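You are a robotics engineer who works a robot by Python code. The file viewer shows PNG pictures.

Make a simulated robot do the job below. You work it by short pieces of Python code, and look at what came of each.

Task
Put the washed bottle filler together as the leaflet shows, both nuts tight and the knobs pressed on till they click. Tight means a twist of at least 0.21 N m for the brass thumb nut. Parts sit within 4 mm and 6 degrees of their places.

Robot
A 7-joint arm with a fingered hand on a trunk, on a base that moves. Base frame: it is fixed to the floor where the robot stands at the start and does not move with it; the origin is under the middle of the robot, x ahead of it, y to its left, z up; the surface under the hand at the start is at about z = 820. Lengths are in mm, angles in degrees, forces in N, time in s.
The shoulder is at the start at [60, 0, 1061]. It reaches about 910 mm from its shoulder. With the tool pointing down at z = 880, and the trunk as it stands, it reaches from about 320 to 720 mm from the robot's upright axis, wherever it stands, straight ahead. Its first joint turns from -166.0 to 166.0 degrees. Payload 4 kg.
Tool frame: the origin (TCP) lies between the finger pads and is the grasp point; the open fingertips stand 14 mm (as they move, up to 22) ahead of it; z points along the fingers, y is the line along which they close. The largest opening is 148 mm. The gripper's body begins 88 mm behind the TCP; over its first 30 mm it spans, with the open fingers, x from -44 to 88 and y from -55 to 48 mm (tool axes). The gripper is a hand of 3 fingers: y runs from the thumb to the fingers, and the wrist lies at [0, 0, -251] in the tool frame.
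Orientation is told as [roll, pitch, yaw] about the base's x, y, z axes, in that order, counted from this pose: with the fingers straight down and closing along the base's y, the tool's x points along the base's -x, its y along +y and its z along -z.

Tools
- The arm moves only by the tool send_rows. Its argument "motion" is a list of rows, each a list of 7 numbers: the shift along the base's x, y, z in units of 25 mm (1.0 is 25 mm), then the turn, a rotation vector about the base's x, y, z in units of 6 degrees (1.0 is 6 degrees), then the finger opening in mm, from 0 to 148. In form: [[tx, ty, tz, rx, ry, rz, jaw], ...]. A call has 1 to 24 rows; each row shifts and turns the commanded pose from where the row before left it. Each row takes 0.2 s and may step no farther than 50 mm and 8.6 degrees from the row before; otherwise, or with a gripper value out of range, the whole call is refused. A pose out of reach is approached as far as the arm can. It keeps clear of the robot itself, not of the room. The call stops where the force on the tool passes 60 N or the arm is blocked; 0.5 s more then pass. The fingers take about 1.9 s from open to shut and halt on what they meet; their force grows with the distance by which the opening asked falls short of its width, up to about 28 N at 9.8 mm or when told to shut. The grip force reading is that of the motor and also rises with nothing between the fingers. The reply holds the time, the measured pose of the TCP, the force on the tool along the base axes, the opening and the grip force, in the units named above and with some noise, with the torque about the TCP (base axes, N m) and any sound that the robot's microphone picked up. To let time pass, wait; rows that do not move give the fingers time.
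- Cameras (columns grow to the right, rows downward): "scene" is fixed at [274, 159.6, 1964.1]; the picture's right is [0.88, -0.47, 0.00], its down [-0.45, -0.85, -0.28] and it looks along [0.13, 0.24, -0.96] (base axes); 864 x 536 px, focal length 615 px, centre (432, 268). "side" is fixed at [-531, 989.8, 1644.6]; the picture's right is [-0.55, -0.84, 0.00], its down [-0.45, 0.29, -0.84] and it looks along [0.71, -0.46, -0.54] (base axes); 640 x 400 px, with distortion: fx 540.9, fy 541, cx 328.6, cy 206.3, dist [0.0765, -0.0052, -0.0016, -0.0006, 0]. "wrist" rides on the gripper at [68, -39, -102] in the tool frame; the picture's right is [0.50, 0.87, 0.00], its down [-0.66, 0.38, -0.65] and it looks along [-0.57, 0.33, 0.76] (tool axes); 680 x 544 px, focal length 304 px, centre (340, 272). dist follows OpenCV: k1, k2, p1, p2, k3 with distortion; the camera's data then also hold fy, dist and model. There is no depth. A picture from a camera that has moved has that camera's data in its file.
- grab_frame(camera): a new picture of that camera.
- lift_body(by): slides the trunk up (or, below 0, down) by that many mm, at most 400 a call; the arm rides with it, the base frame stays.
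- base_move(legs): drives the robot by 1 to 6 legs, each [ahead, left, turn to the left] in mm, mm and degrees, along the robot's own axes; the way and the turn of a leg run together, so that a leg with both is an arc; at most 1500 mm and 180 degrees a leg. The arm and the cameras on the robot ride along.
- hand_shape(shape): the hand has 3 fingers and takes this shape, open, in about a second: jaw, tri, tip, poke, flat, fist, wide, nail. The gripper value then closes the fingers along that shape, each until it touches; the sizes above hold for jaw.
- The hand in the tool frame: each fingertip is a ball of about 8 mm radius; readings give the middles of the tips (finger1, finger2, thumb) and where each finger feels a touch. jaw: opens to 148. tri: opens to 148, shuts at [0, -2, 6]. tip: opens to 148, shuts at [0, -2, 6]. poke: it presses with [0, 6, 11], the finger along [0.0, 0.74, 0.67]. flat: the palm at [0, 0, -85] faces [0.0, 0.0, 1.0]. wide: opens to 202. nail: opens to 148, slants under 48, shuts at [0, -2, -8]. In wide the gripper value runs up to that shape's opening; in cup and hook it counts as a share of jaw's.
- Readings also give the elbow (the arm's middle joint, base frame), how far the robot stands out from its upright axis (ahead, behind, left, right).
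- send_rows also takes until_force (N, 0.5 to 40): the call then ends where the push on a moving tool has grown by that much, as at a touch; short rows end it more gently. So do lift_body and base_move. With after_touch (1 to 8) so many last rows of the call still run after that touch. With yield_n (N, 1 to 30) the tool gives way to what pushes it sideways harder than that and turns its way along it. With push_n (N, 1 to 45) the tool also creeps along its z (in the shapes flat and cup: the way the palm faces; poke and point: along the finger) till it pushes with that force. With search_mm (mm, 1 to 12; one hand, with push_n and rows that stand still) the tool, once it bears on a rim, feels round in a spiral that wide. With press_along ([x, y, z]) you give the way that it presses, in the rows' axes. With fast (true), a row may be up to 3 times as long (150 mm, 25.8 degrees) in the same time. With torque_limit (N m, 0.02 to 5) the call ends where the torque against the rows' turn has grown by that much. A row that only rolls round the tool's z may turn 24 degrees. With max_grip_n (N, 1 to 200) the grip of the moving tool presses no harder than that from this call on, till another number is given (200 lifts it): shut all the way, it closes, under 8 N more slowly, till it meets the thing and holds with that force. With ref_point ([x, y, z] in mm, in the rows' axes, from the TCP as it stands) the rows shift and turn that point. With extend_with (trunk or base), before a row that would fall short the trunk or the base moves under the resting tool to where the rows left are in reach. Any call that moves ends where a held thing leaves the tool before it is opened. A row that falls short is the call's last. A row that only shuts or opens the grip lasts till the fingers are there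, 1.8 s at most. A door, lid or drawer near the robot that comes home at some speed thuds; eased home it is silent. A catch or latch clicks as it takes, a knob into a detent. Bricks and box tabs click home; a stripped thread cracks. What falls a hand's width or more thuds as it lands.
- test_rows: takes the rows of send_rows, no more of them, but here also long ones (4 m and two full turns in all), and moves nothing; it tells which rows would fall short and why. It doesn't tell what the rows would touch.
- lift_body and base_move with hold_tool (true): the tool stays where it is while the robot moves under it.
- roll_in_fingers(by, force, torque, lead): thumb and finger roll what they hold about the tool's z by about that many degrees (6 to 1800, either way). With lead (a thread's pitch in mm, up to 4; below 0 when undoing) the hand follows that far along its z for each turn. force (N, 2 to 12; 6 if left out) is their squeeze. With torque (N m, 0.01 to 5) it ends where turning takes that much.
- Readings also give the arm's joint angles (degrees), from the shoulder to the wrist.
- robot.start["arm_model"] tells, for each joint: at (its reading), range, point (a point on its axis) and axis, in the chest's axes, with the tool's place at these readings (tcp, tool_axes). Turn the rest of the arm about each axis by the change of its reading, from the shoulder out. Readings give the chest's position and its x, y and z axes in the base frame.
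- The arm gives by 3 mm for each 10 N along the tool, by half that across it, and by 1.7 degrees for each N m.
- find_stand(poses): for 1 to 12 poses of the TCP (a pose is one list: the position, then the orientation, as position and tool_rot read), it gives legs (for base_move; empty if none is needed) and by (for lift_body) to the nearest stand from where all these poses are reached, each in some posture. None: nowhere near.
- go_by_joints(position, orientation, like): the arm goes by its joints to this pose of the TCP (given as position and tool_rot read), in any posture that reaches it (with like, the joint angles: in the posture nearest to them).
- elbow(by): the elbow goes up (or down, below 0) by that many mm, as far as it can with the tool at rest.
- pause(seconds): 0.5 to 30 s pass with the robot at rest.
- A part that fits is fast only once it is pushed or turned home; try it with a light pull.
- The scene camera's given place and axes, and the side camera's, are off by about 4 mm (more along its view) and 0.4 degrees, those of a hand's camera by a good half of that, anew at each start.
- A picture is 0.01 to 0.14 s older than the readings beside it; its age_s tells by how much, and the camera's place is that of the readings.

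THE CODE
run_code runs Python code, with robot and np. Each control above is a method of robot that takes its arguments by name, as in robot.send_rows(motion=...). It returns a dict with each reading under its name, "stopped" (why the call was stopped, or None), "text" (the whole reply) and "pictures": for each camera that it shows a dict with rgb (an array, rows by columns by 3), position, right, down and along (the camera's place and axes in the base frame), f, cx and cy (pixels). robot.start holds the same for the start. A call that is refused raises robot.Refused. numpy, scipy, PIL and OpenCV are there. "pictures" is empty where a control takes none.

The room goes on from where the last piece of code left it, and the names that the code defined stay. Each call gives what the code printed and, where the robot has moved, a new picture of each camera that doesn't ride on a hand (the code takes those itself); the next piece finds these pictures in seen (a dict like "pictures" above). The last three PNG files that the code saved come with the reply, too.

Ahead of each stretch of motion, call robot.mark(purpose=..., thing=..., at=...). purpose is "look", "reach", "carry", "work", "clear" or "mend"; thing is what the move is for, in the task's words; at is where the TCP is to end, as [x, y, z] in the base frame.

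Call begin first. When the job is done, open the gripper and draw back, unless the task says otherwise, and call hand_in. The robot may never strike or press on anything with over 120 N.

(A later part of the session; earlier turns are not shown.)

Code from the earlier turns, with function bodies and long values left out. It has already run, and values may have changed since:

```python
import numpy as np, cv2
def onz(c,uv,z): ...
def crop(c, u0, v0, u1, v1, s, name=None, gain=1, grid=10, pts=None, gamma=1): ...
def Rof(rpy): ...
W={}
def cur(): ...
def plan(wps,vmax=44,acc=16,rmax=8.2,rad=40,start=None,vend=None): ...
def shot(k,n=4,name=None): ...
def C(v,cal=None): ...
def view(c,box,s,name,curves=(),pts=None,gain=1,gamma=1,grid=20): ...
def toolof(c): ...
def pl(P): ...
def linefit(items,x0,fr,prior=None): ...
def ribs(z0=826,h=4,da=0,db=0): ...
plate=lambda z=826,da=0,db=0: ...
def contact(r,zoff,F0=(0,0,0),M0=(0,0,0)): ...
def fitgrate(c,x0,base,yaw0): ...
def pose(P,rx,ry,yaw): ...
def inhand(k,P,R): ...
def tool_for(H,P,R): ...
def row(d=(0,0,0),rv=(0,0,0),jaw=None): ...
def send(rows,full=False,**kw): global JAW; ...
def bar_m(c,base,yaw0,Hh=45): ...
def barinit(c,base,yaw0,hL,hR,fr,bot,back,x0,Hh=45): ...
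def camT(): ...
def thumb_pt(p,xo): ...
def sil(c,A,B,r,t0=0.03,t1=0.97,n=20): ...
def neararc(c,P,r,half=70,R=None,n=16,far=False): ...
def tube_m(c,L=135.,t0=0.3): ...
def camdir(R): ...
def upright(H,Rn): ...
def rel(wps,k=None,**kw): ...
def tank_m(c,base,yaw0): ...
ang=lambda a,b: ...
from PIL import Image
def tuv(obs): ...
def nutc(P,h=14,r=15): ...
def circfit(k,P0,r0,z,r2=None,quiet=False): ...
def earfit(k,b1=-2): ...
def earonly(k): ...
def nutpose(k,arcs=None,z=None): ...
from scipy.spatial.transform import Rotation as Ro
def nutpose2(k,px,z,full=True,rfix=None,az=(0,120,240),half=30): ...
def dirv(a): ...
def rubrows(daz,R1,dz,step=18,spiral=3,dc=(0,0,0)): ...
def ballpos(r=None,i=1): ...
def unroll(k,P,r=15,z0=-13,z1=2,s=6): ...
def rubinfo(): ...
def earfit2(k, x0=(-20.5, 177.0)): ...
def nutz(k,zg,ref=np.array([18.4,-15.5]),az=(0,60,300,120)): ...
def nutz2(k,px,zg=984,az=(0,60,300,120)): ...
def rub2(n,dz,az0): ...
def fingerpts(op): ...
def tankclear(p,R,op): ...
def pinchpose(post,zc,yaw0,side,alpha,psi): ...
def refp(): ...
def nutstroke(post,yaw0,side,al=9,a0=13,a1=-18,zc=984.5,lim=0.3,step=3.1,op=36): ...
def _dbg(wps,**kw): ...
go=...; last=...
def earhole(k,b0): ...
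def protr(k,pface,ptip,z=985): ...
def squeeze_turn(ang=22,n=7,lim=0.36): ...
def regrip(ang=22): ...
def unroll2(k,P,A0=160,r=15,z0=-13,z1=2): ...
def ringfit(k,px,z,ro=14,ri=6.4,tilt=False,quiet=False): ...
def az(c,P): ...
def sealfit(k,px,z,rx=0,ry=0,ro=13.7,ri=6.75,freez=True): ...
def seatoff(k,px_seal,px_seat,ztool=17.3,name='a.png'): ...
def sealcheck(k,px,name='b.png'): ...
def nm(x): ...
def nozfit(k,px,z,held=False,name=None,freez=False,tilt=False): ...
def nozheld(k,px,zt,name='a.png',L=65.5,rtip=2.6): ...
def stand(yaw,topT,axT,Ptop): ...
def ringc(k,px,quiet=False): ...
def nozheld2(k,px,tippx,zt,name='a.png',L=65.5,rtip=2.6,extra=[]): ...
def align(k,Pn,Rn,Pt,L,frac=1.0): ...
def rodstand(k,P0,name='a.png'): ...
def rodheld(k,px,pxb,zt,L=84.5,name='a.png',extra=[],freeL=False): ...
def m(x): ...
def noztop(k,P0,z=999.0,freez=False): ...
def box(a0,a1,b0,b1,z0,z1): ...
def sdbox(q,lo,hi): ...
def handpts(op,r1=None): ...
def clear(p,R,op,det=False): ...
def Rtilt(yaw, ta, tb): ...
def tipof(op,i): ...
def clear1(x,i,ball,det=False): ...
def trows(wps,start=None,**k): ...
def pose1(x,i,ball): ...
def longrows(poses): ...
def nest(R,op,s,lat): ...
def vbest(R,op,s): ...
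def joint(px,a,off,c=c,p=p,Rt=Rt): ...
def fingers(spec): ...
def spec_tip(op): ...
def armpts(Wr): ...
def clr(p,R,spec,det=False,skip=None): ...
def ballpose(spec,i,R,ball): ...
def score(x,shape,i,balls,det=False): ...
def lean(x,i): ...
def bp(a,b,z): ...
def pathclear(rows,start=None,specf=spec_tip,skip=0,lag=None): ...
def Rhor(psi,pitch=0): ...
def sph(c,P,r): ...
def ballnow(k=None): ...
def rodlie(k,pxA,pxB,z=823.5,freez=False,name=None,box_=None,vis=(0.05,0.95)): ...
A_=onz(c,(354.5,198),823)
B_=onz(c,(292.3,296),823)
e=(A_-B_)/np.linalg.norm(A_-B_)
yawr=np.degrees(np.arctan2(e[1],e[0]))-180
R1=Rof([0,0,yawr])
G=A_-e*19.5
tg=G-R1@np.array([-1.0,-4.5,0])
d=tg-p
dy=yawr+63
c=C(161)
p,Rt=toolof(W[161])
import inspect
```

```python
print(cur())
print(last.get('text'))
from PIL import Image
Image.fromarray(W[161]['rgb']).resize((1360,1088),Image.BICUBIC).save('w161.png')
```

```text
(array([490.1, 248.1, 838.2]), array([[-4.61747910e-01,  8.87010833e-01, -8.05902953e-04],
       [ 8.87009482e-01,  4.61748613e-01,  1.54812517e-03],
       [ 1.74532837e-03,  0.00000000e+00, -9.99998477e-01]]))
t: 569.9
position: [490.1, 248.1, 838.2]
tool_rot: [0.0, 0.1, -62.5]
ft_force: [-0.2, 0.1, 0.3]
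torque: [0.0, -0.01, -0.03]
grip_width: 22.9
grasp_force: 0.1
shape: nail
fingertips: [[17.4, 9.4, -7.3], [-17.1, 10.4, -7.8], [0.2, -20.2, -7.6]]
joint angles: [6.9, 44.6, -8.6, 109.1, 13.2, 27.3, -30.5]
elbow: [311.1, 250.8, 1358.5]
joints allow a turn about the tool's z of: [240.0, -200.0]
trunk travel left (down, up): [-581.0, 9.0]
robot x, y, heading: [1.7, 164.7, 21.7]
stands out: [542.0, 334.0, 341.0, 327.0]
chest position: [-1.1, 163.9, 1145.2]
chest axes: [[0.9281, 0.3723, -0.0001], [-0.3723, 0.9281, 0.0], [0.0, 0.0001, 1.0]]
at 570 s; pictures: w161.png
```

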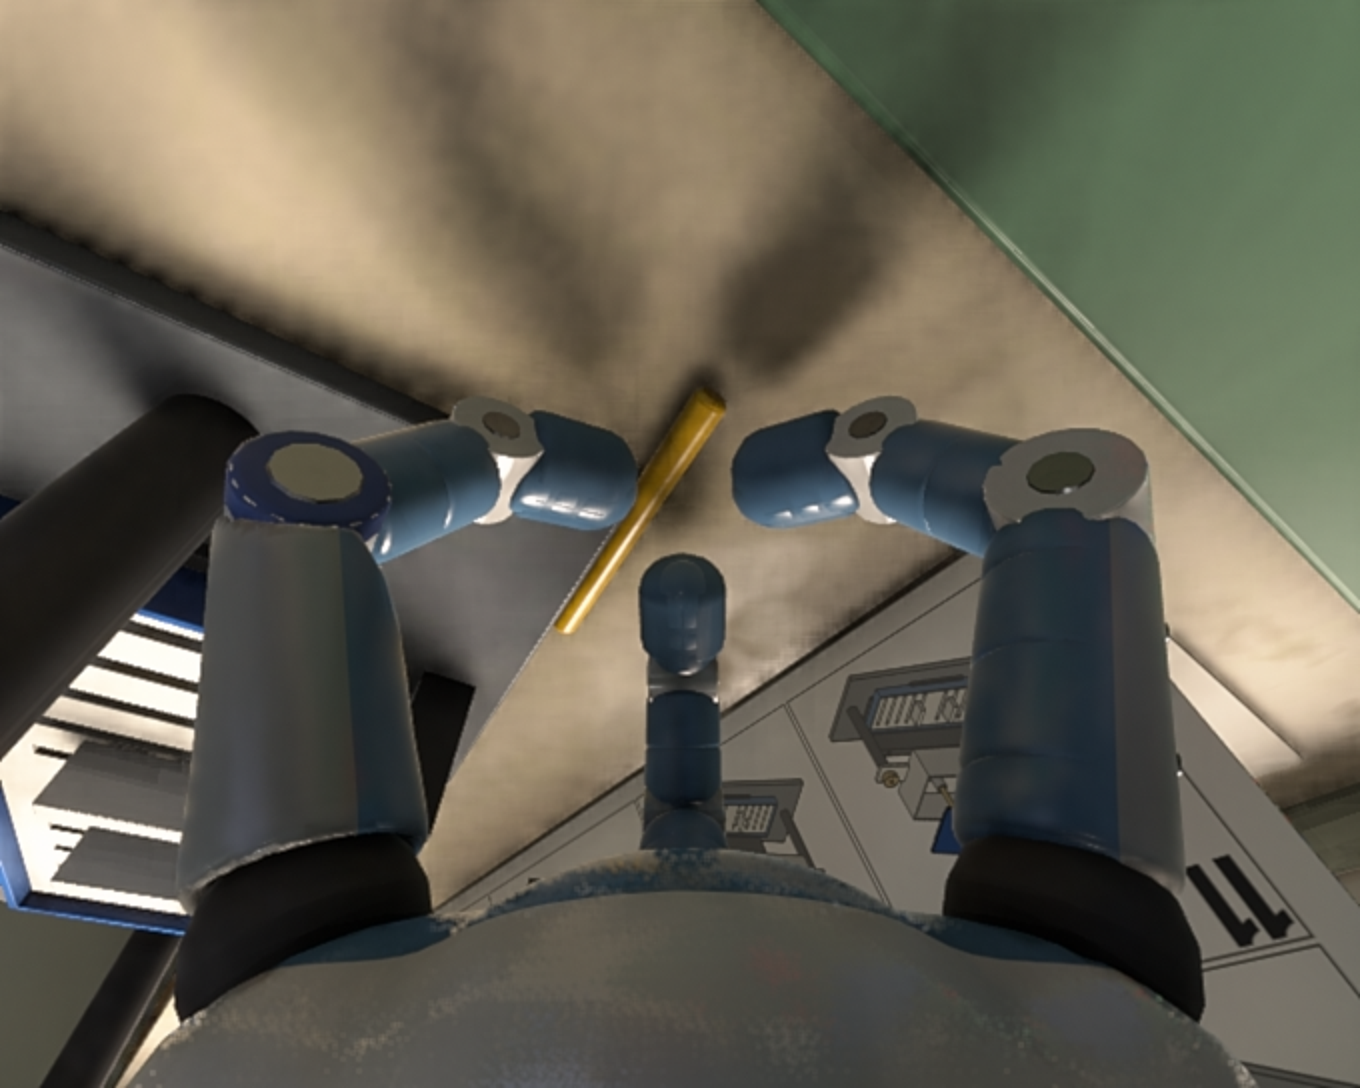

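```python
A_,B_=rodlie(161,(355,200),(282,313),z=823.5,freez=True,name='a.png',box_=(260,180,390,330),vis=(0.05,0.95))
p,Rt=toolof(W[161]); print(p, Rt.T@(A_-p), Rt.T@(B_-p), A_,B_)
```

```text
fit [497.42 227.11 820.28   2.05] inl 50/68 med 0.14
A [ 88.57 220.14 820.28] B [ 89.61 135.15 820.28]
[490.25397335 248.61066281 837.63737459] [20.10759048 -3.70446308 17.37180644] [-64.89209492  -3.48404156  17.30183294] [477.6594425  264.73557497 820.28275269] [517.17227854 189.47777944 820.28275269]
at 570 s; pictures: a.png
```

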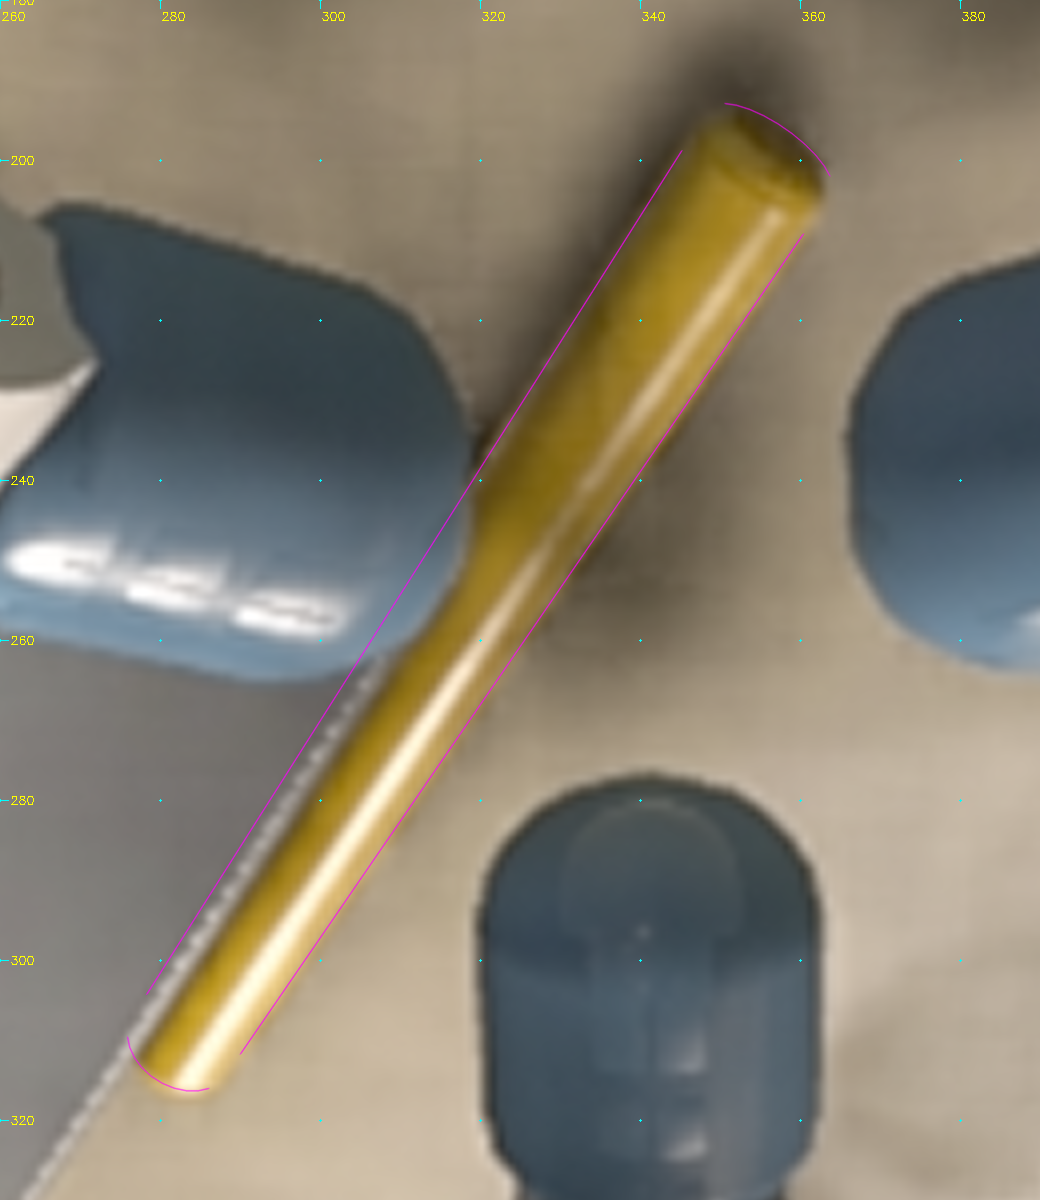

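```python
c=C(161)
for z in (821,822,823,824):
    A_=onz(c,(355.3,201),z); B_=onz(c,(282.7,312.3),z)
    print(z,Rt.T@(A_-p),Rt.T@(B_-p),np.linalg.norm(A_-B_),pl(A_),pl(B_))
for t in last['fingertips']: print(pl(p+Rt@np.array(t)))
```

```text
821 [17.88064653 -3.75428139 16.65273513] [-63.81199356  -3.04443832  16.58539878] 81.6957517635916 [ 88.55 217.91 821.  ] [ 90.04 136.23 821.  ]
822 [18.30635537 -4.06083335 15.65313753] [-62.70179593  -3.35693793  15.58636539] 81.01123690764902 [ 88.23 218.34 822.  ] [ 89.72 137.34 822.  ]
823 [18.73206422 -4.36738531 14.65353994] [-61.5915983   -3.66943755  14.58733199] 80.32672205170637 [ 87.92 218.76 823.  ] [ 89.4  138.44 823.  ]
824 [19.15777307 -4.67393727 13.65394234] [-60.48140067  -3.98193716  13.5882986 ] 79.64220719576367 [ 87.61 219.18 824.  ] [ 89.07 139.55 824.  ]
[101.71 217.54 844.95]
[103.04 183.05 845.42]
[ 72.28 200.06 845.24]
at 570 s; pictures: none, as the robot has not moved
```

```python
p0,_=cur()
robot.mark(purpose='mend',thing='fallen rod',at=[float(p0[0]),float(p0[1]),825.0])
r=send([row((0,0,-5)),row((0,0,-3)),row((0,0,-2)),row((0,0,-1.5)),row((0,0,-1.5)),row((0,0,-1.5)),row((0,0,-1.5)),row((0,0,-1.5))],until_force=1.5,full=True)
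shot(162,name='w.png')
```

```text
t: 571.7
position: [490.4, 250.1, 820.4]
tool_rot: [0.0, 0.1, -62.5]
ft_force: [0.2, -0.1, -0.3]
torque: [0.02, -0.03, 0.0]
grip_width: 22.9
grasp_force: 0.0
shape: nail
fingertips: [[17.4, 9.4, -7.3], [-17.1, 10.4, -7.8], [0.2, -20.2, -7.6]]
joint angles: [7.4, 46.9, -7.9, 108.7, 13.6, 25.3, -30.7]
elbow: [320.5, 249.6, 1349.2]
joints allow a turn about the tool's z of: [240.0, -200.0]
trunk travel left (down, up): [-581.0, 9.0]
robot x, y, heading: [1.7, 164.7, 21.7]
stands out: [541.0, 334.0, 341.0, 327.0]
chest position: [-1.0, 163.9, 1145.2]
chest axes: [[0.9281, 0.3723, -0.0002], [-0.3723, 0.9281, 0.0], [0.0001, 0.0001, 1.0]]
at 572 s; pictures: scene, side, w.png
```

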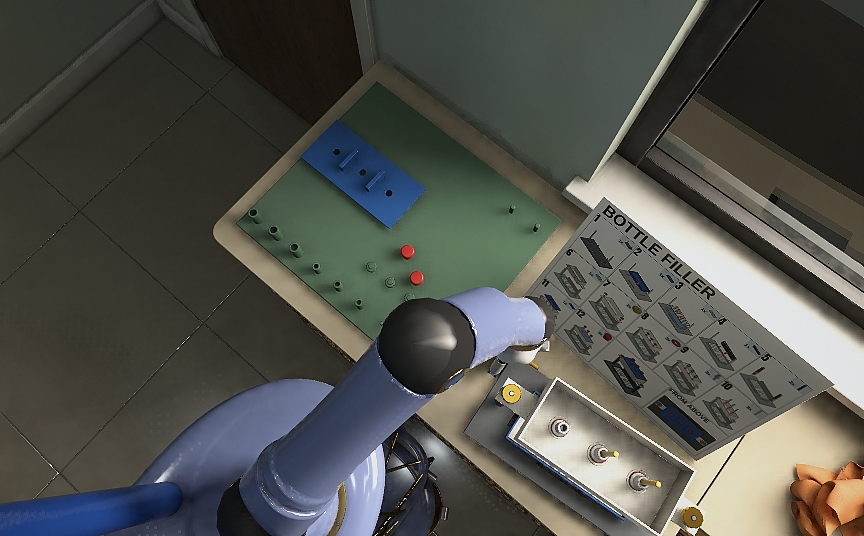

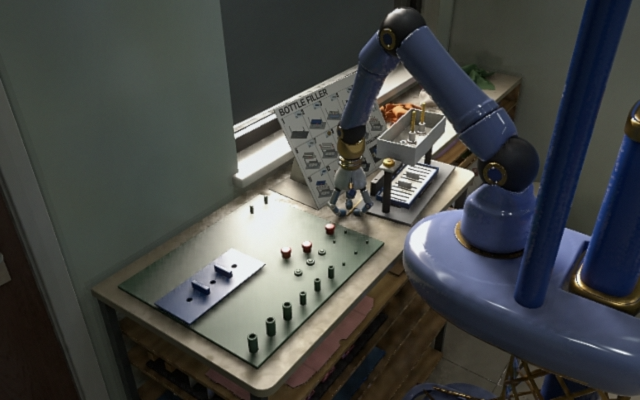

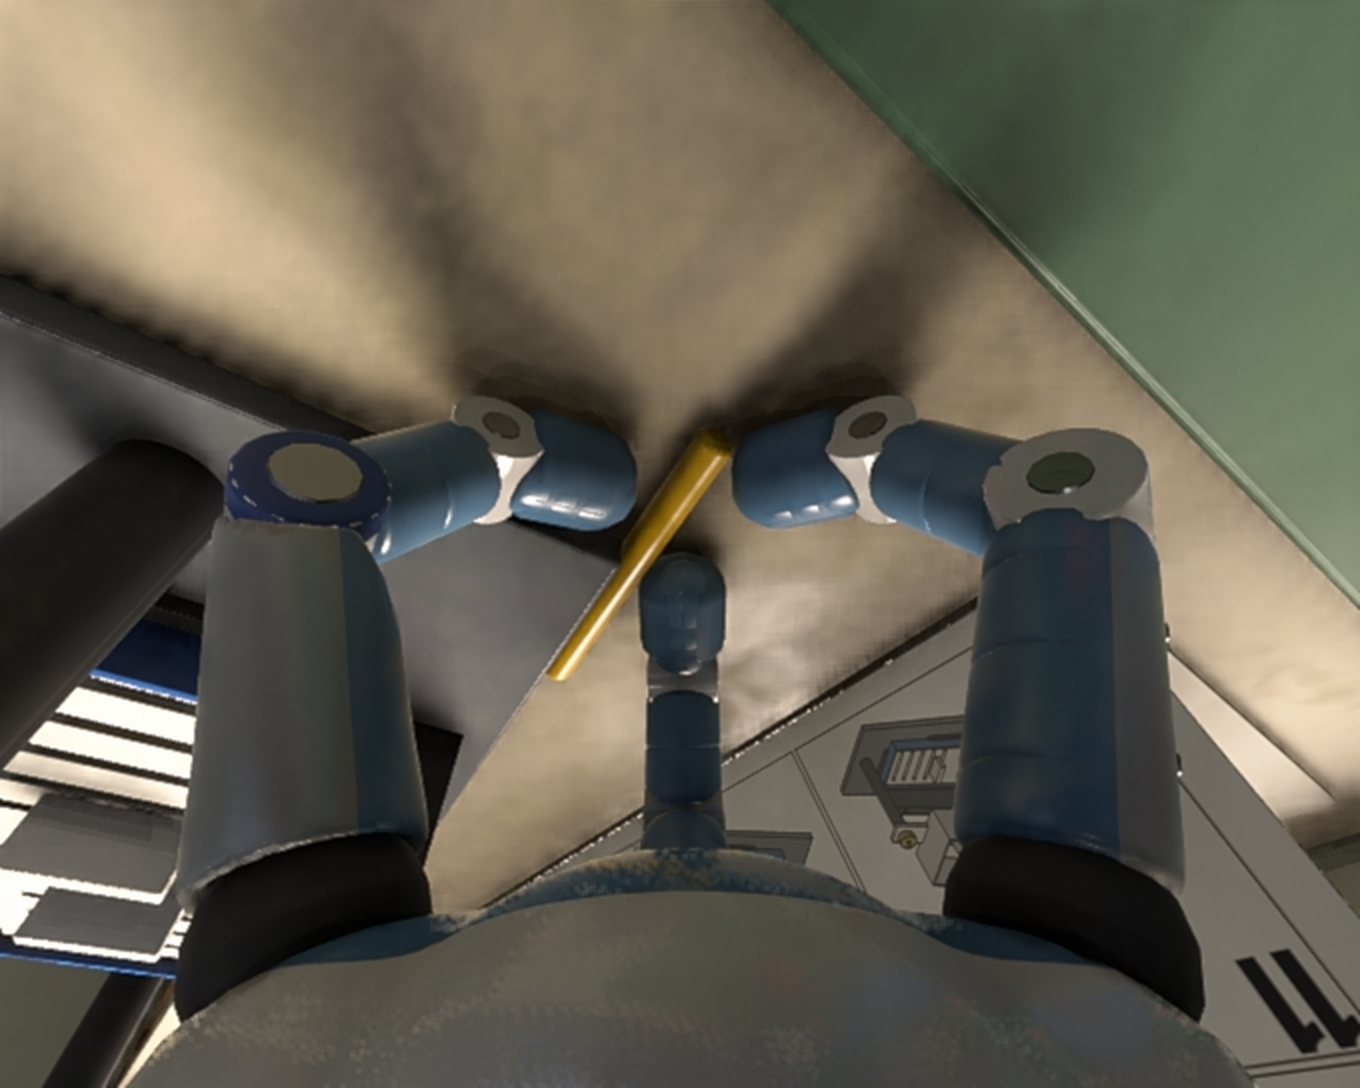

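```python
c=C(162); p,Rt=toolof(W[162]); print(p)
crop(c,260,190,400,350,8,'a.png',grid=20,gamma=0.7)
for z in (820,821,822,823,824):
    A_=onz(c,(357.5,221.5),z); B_=onz(c,(278.2,337.5),z)
    print(z,Rt.T@(A_-p),Rt.T@(B_-p),np.linalg.norm(A_-B_),pl(A_),pl(B_))
```

```text
[488.52287516 248.95233702 822.50615062]
820 [16.7018476  -2.6186744   2.49901324] [-68.93795502  -1.43060941   2.54546458] 85.64805572141191 [ 88.28 217.82 820.  ] [ 90.42 132.2  820.  ]
821 [17.19625912 -2.97742616  1.49902773] [-67.62907569  -1.80066013   1.5450373 ] 84.83350942113138 [ 87.92 218.31 821.  ] [ 90.04 133.5  821.  ]
822 [17.69067063 -3.33617792  0.49904222] [-66.32019637  -2.17071085   0.54461001] 84.01896312085077 [ 87.55 218.8  822.  ] [ 89.65 134.81 822.  ]
823 [18.18508215 -3.69492968 -0.50094329] [-65.01131704  -2.54076157  -0.45581727] 83.20441682057029 [ 87.19 219.29 823.  ] [ 89.27 136.11 823.  ]
824 [18.67949367 -4.05368144 -1.50092881] [-63.70243771  -2.91081229  -1.45624455] 82.38987052028968 [ 86.83 219.78 824.  ] [ 88.88 137.42 824.  ]
at 572 s; pictures: a.png
```

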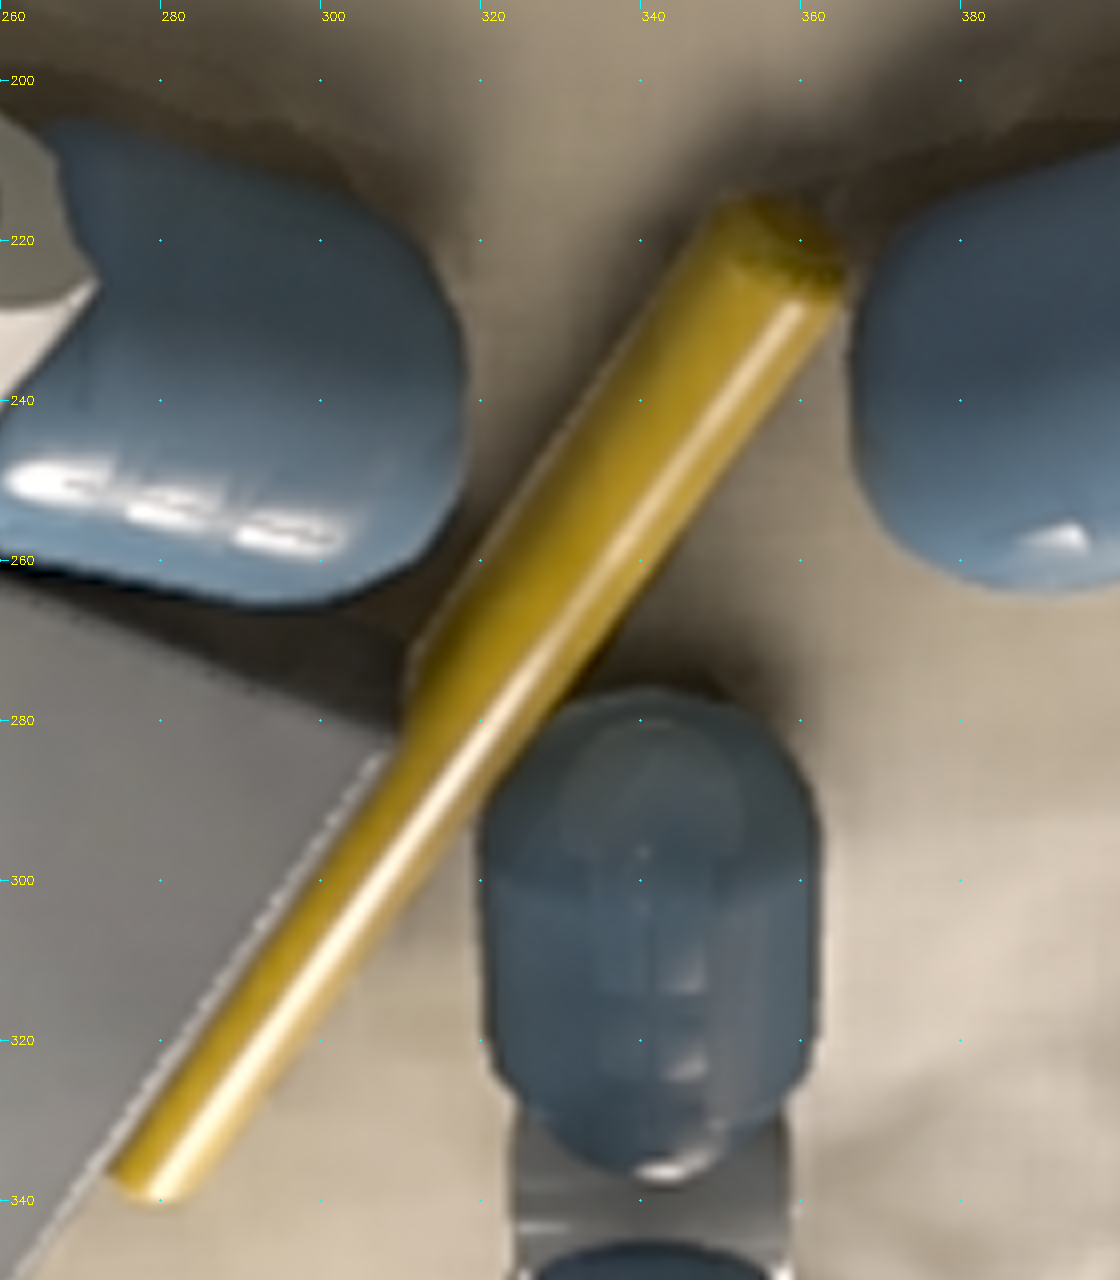

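```python
_,Rt=cur()
d=Rt@np.array([-2.0,1.2,0])
r=send([row(d*0.6+[0,0,-0.8]),row(d*0.4+[0,0,-0.8]),row((0,0,-1)),row((0,0,-1)),row((0,0,-1)),row((0,0,-1)),row((0,0,-1)),row((0,0,-1))],until_force=1.5)
print(r['text'][:700])
shot(163,name='w.png')
```

```text
t 572.8 stop stopped in row 3: the force on the tool changed by as much as was asked; the commanded pose now lies on the row's line, as far along as the tool got pos [491.1, 247.3, 819.6] uv [548.   45.3 819.6] rot [0.0, 0.1, -62.5] F [0.4, -0.5, 0.9] M [0.0, -0.02, 0.01] w 22.9 g 0.2
    {'touch': [[15.0, 10.5, 0.3], None, [-0.3, -20.3, 0.0]], "joints allow a turn about the tool's z of": [240.0, -200.0], 'stopped in row 3': "the force on the tool changed by as much as was asked; the commanded pose now lies on the row's line, as far along as the tool got"}
t: 572.8
position: [491.1, 247.3, 819.6]
tool_rot: [0.0, 0.1, -62.5]
ft_force: [0.4, -0.5, 0.9]
torque: [0.0, -0.02, 0.01]
grip_width: 22.9
grasp_force: 0.2
shape: nail
fingertips: [[17.4, 9.4, -7.3], [-17.1, 10.4, -7.8], [0.2, -20.2, -7.6]]
touch: [[15.0, 10.5, 0.3], -, [-0.3, -20.3, 0.0]]
joint angles: [7.6, 47.2, -7.8, 108.2, 13.5, 25.4, -30.8]
elbow: [321.2, 250.3, 1348.8]
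joints allow a turn about the tool's z of: [240.0, -200.0]
trunk travel left (down, up): [-581.0, 9.0]
robot x, y, heading: [1.7, 164.7, 21.7]
stands out: [543.0, 334.0, 341.0, 327.0]
chest position: [-1.1, 163.9, 1145.2]
chest axes: [[0.9281, 0.3723, -0.0001], [-0.3723, 0.9281, 0.0], [0.0001, 0.0001, 1.0]]
stopped in
at 573 s; pictures: scene, side, w.png
```

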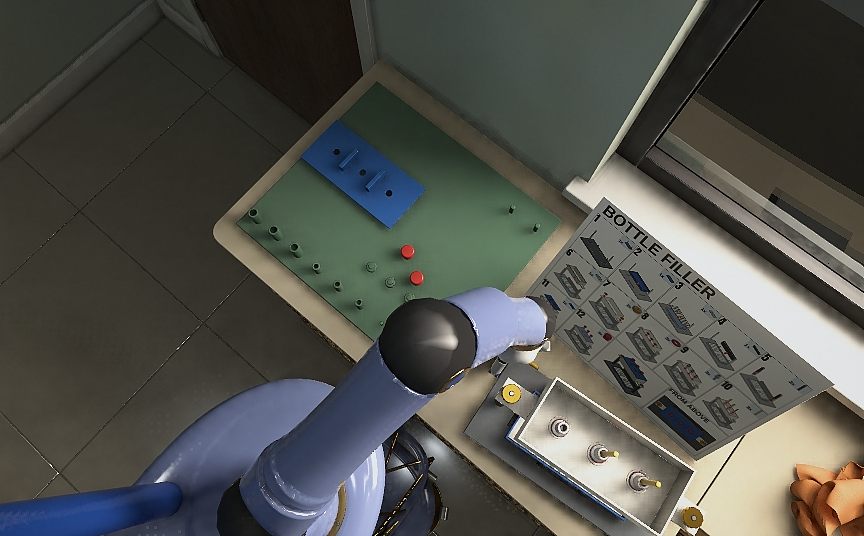

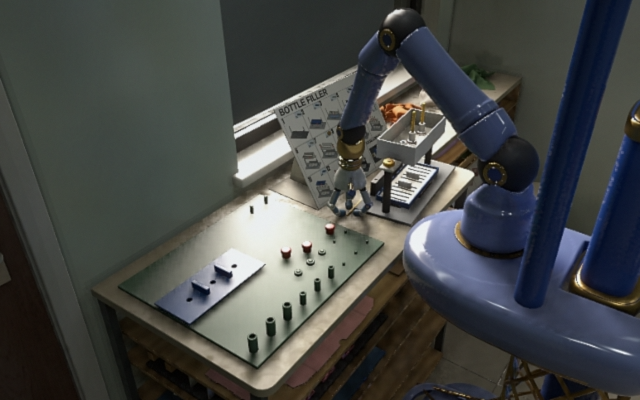

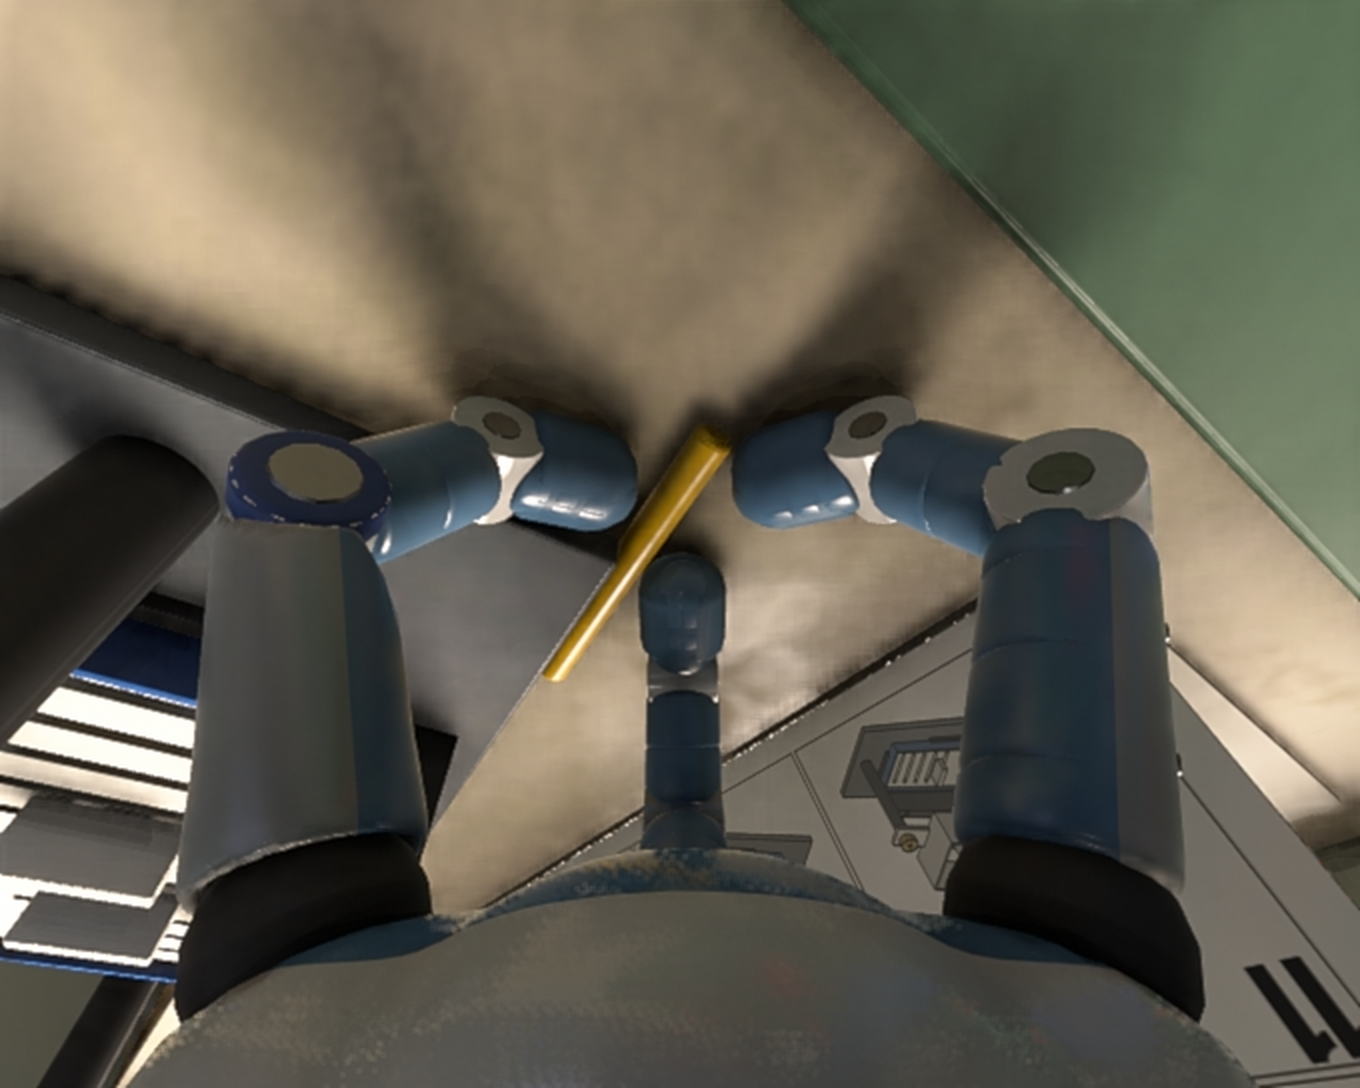

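```python
r=send([row(),row(jaw=0)],push_n=3,max_grip_n=5,full=True)
shot(164,name='w.png')
```

```text
t: 573.9
position: [492.4, 248.2, 818.8]
tool_rot: [0.1, 0.1, -62.5]
ft_force: [1.2, 1.0, 4.7]
mean force: [0.1, 0.32, 2.63]
torque: [0.02, -0.03, 0.01]
grip_width: 8.6
grasp_force: 0.1
shape: nail
fingertips: [[8.1, 5.3, -7.8], [-9.1, 5.3, -7.5], [-0.7, -15.7, -8.3]]
touch: [[9.6, 3.2, -2.5], [-8.7, 3.2, -2.3], [-1.0, -11.9, -3.8]]
joint angles: [7.7, 47.3, -7.8, 108.0, 13.5, 25.5, -30.9]
elbow: [324.2, 247.3, 1349.5]
joints allow a turn about the tool's z of: [240.0, -200.0]
trunk travel left (down, up): [-581.0, 9.0]
robot x, y, heading: [1.7, 164.7, 21.7]
stands out: [544.0, 334.0, 341.0, 327.0]
chest position: [-1.1, 163.9, 1145.2]
chest axes: [[0.9281, 0.3723, -0.0001], [-0.3723, 0.9281, -0.0001], [0.0, 0.0001, 1.0]]
at 574 s; pictures: scene, side, w.png
```

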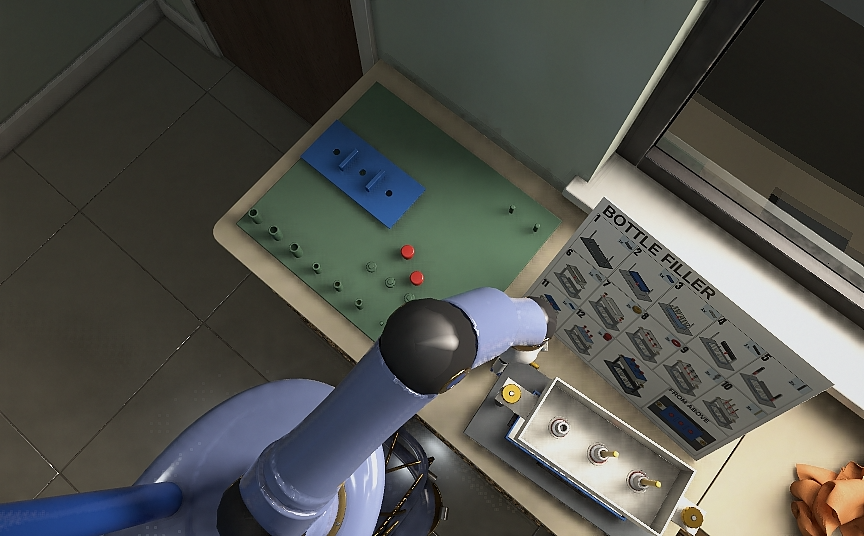

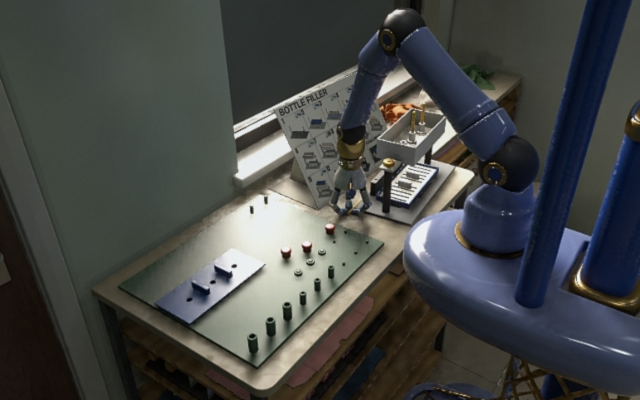

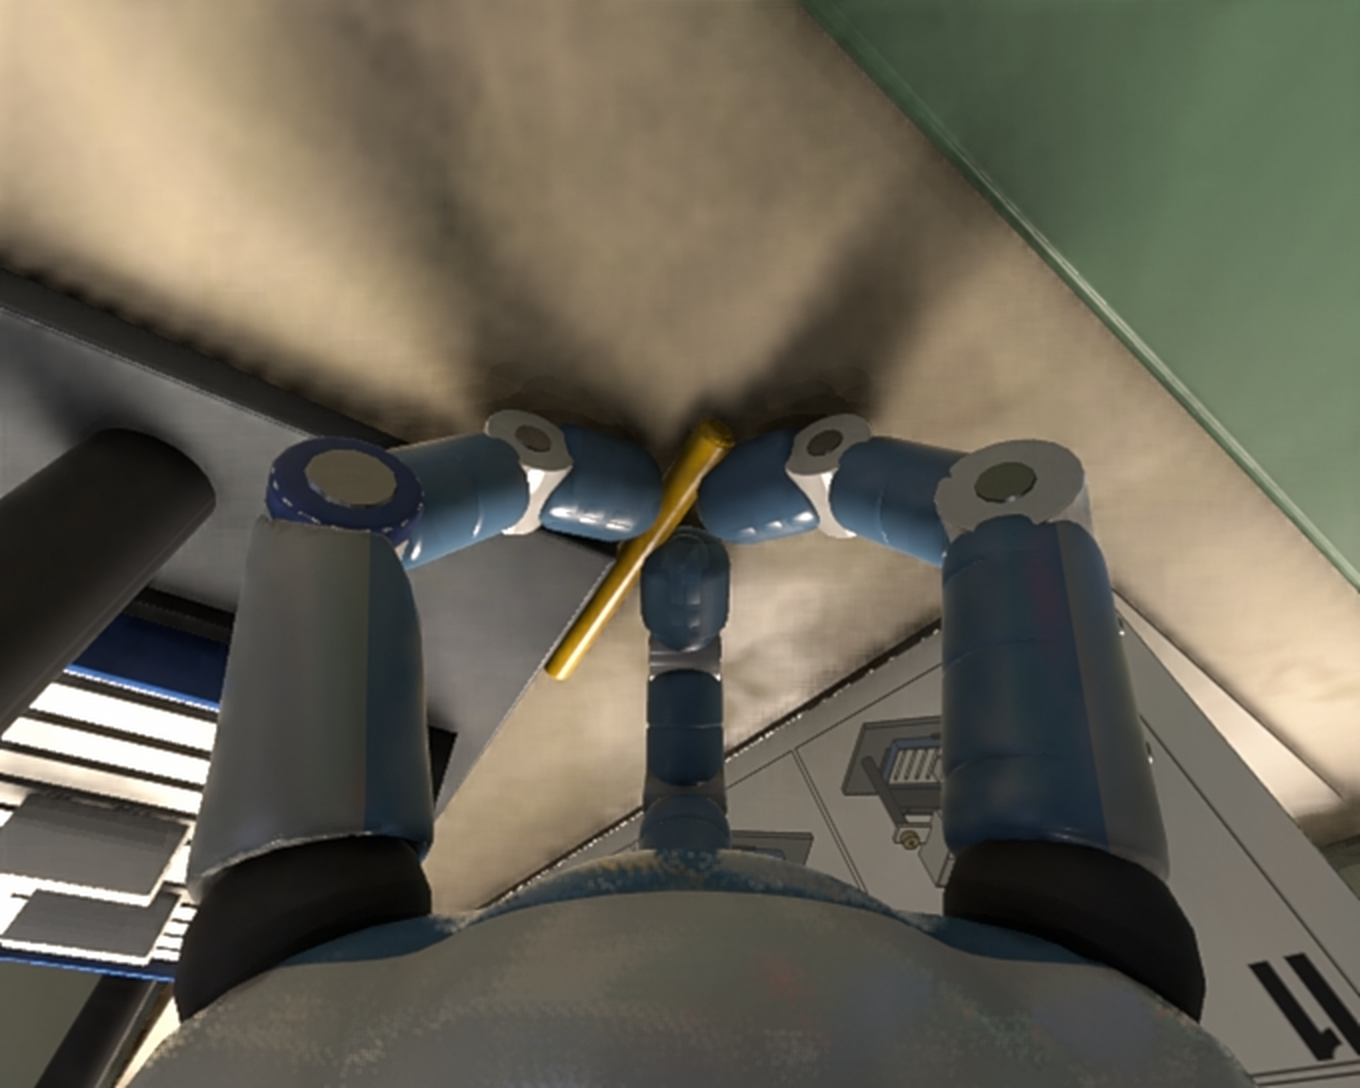

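```python
p0,_=cur()
robot.mark(purpose='mend',thing='fallen rod',at=[float(p0[0]),float(p0[1]),841.0])
r=send([row(),row(),row((0,0,3)),row((0,0,6)),row((0,0,8)),row((0,0,5))],full=True)
shot(165,name='w.png')
```

```text
t: 575.4
position: [491.2, 246.6, 838.9]
tool_rot: [0.0, 0.1, -62.5]
ft_force: [-0.8, 0.6, -0.7]
torque: [-0.02, 0.0, 0.0]
grip_width: 5.4
grasp_force: 5.1
shape: nail
fingertips: [[7.4, 3.9, -8.5], [-6.3, 4.6, -8.5], [0.4, -13.7, -9.0]]
touch: [[3.1, 1.8, -2.6], [-1.7, 3.4, -3.8], [-0.3, -8.8, -4.7]]
joint angles: [7.3, 44.4, -8.5, 109.0, 12.9, 27.5, -30.5]
elbow: [309.3, 247.7, 1363.6]
joints allow a turn about the tool's z of: [240.0, -200.0]
trunk travel left (down, up): [-581.0, 9.0]
robot x, y, heading: [1.7, 164.7, 21.7]
stands out: [542.0, 334.0, 341.0, 327.0]
chest position: [-1.2, 163.9, 1145.2]
chest axes: [[0.9281, 0.3722, 0.0], [-0.3722, 0.9281, -0.0001], [0.0, 0.0001, 1.0]]
at 575 s; pictures: scene, side, w.png
```

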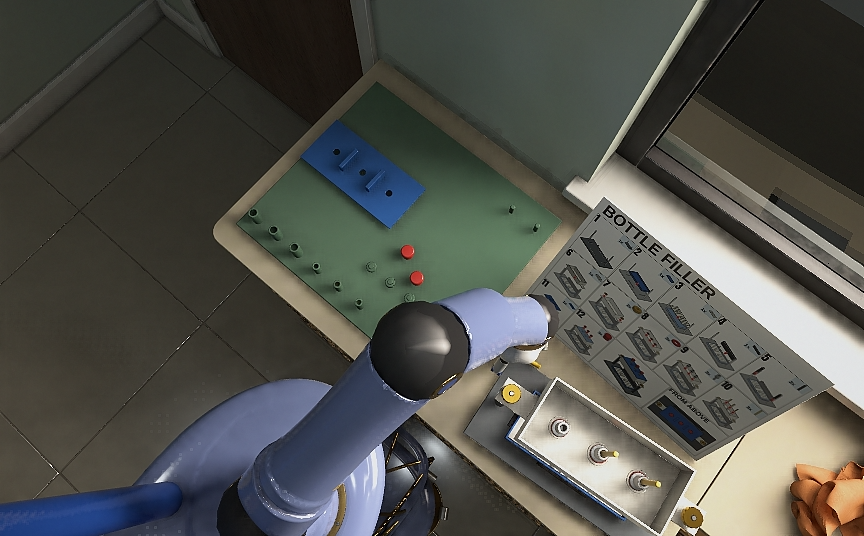

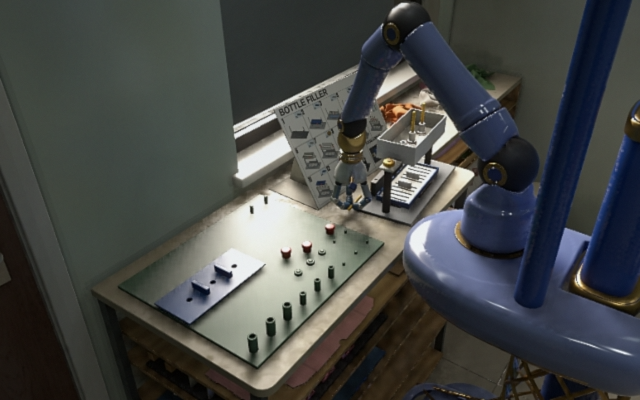

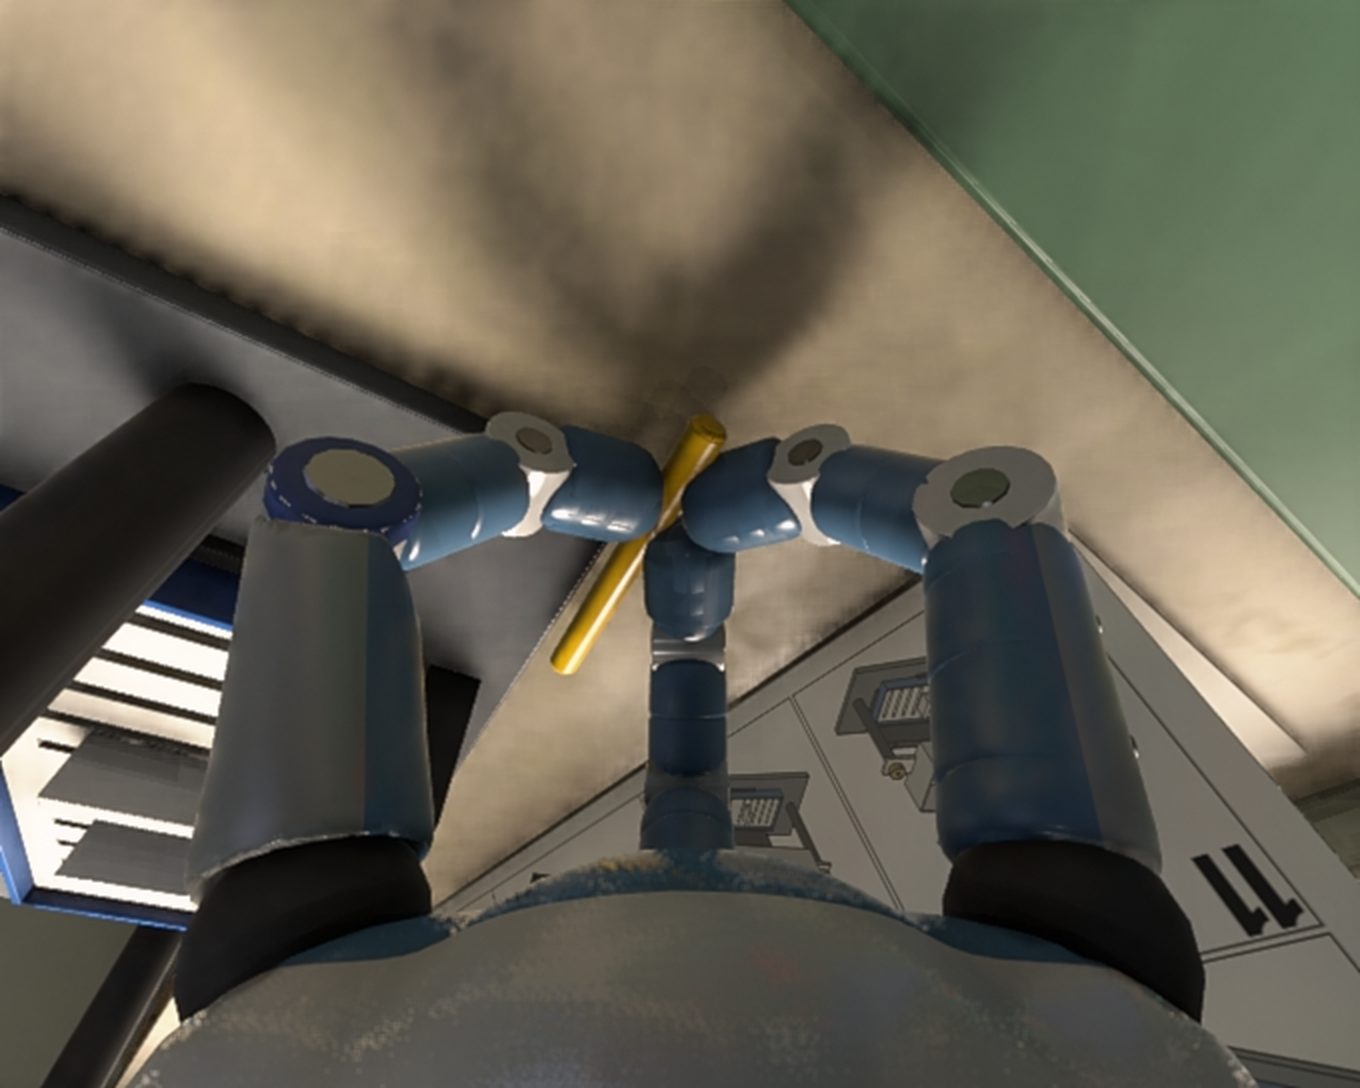

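```python
ims=[crop(C(k),265,195,385,350,5,None,grid=20,gamma=0.7) for k in (163,164,165)]
Image.fromarray(np.hstack(ims)).save('a.png')
crop(C(165),320,195,380,275,14,'b.png',grid=10,gamma=0.6);
```

```text
at 575 s; pictures: a.png, b.png
```

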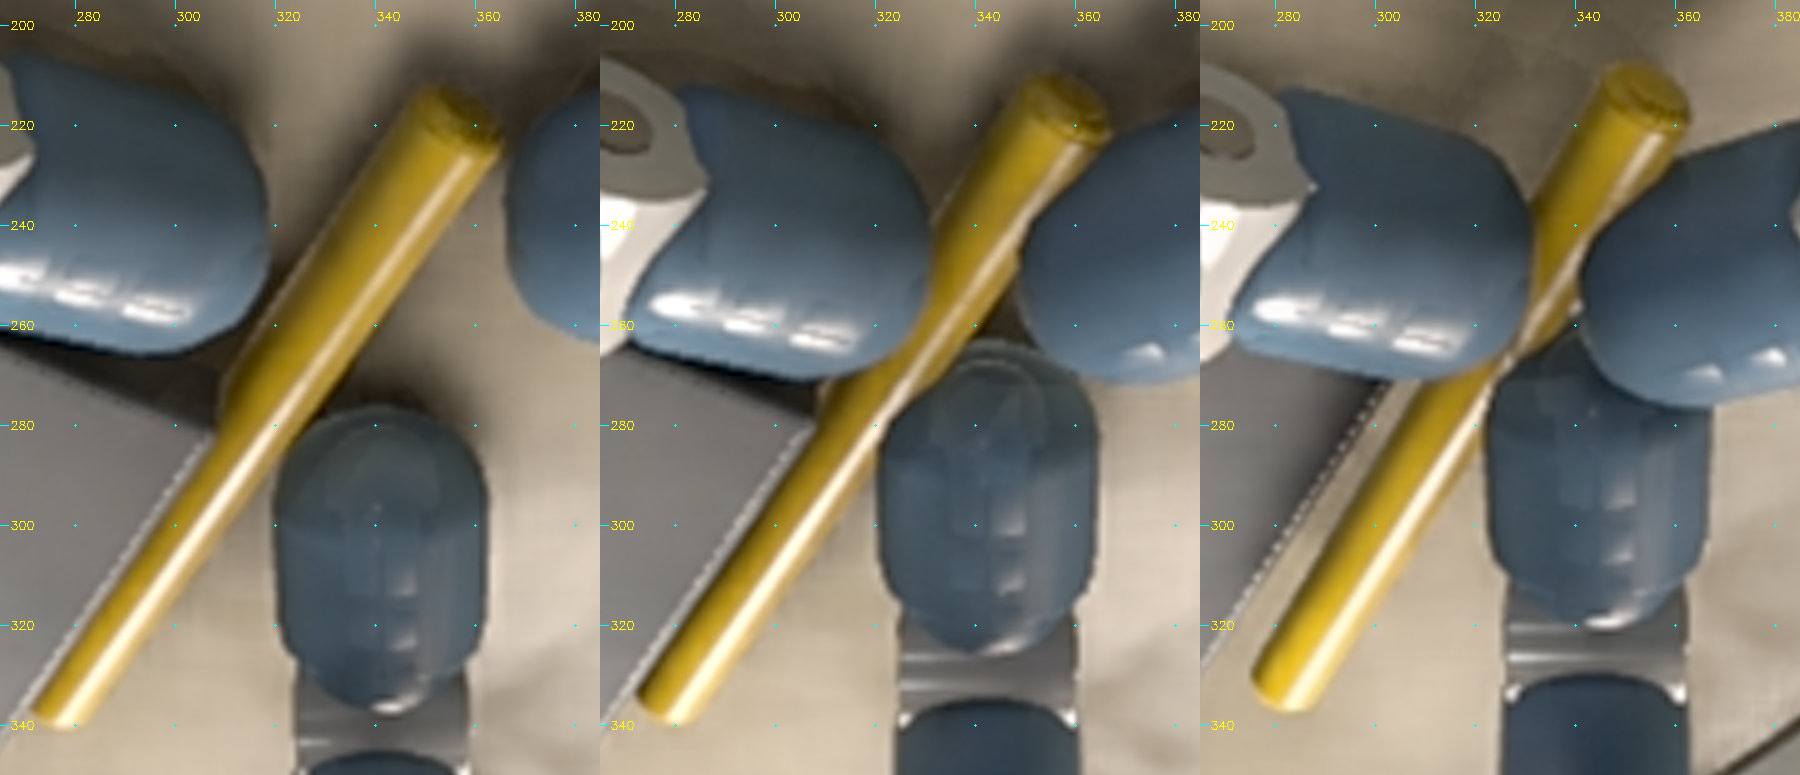

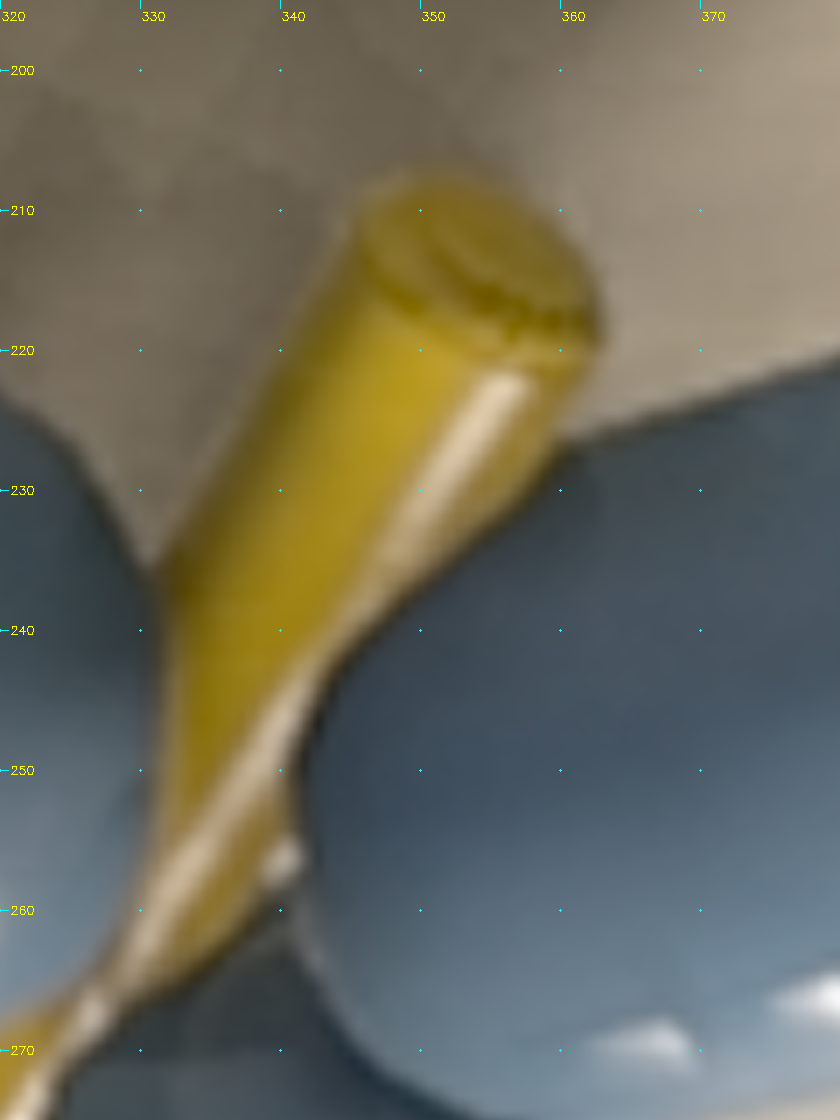

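```python
import cv2
ks=[k for k in sorted(W) if isinstance(k,int) and 131<=k<=160]
ims=[]
for k in ks:
    im=cv2.resize(W[k]['rgb'],(272,218),interpolation=cv2.INTER_AREA).copy(); cv2.putText(im,str(k),(4,18),0,0.6,(255,255,0),2); ims.append(im)
while len(ims)%6: ims.append(np.zeros_like(ims[0]))
Image.fromarray(np.vstack([np.hstack(ims[i:i+6]) for i in range(0,len(ims),6)])).save('a.png')
```

```text
at 575 s; pictures: a.png
```

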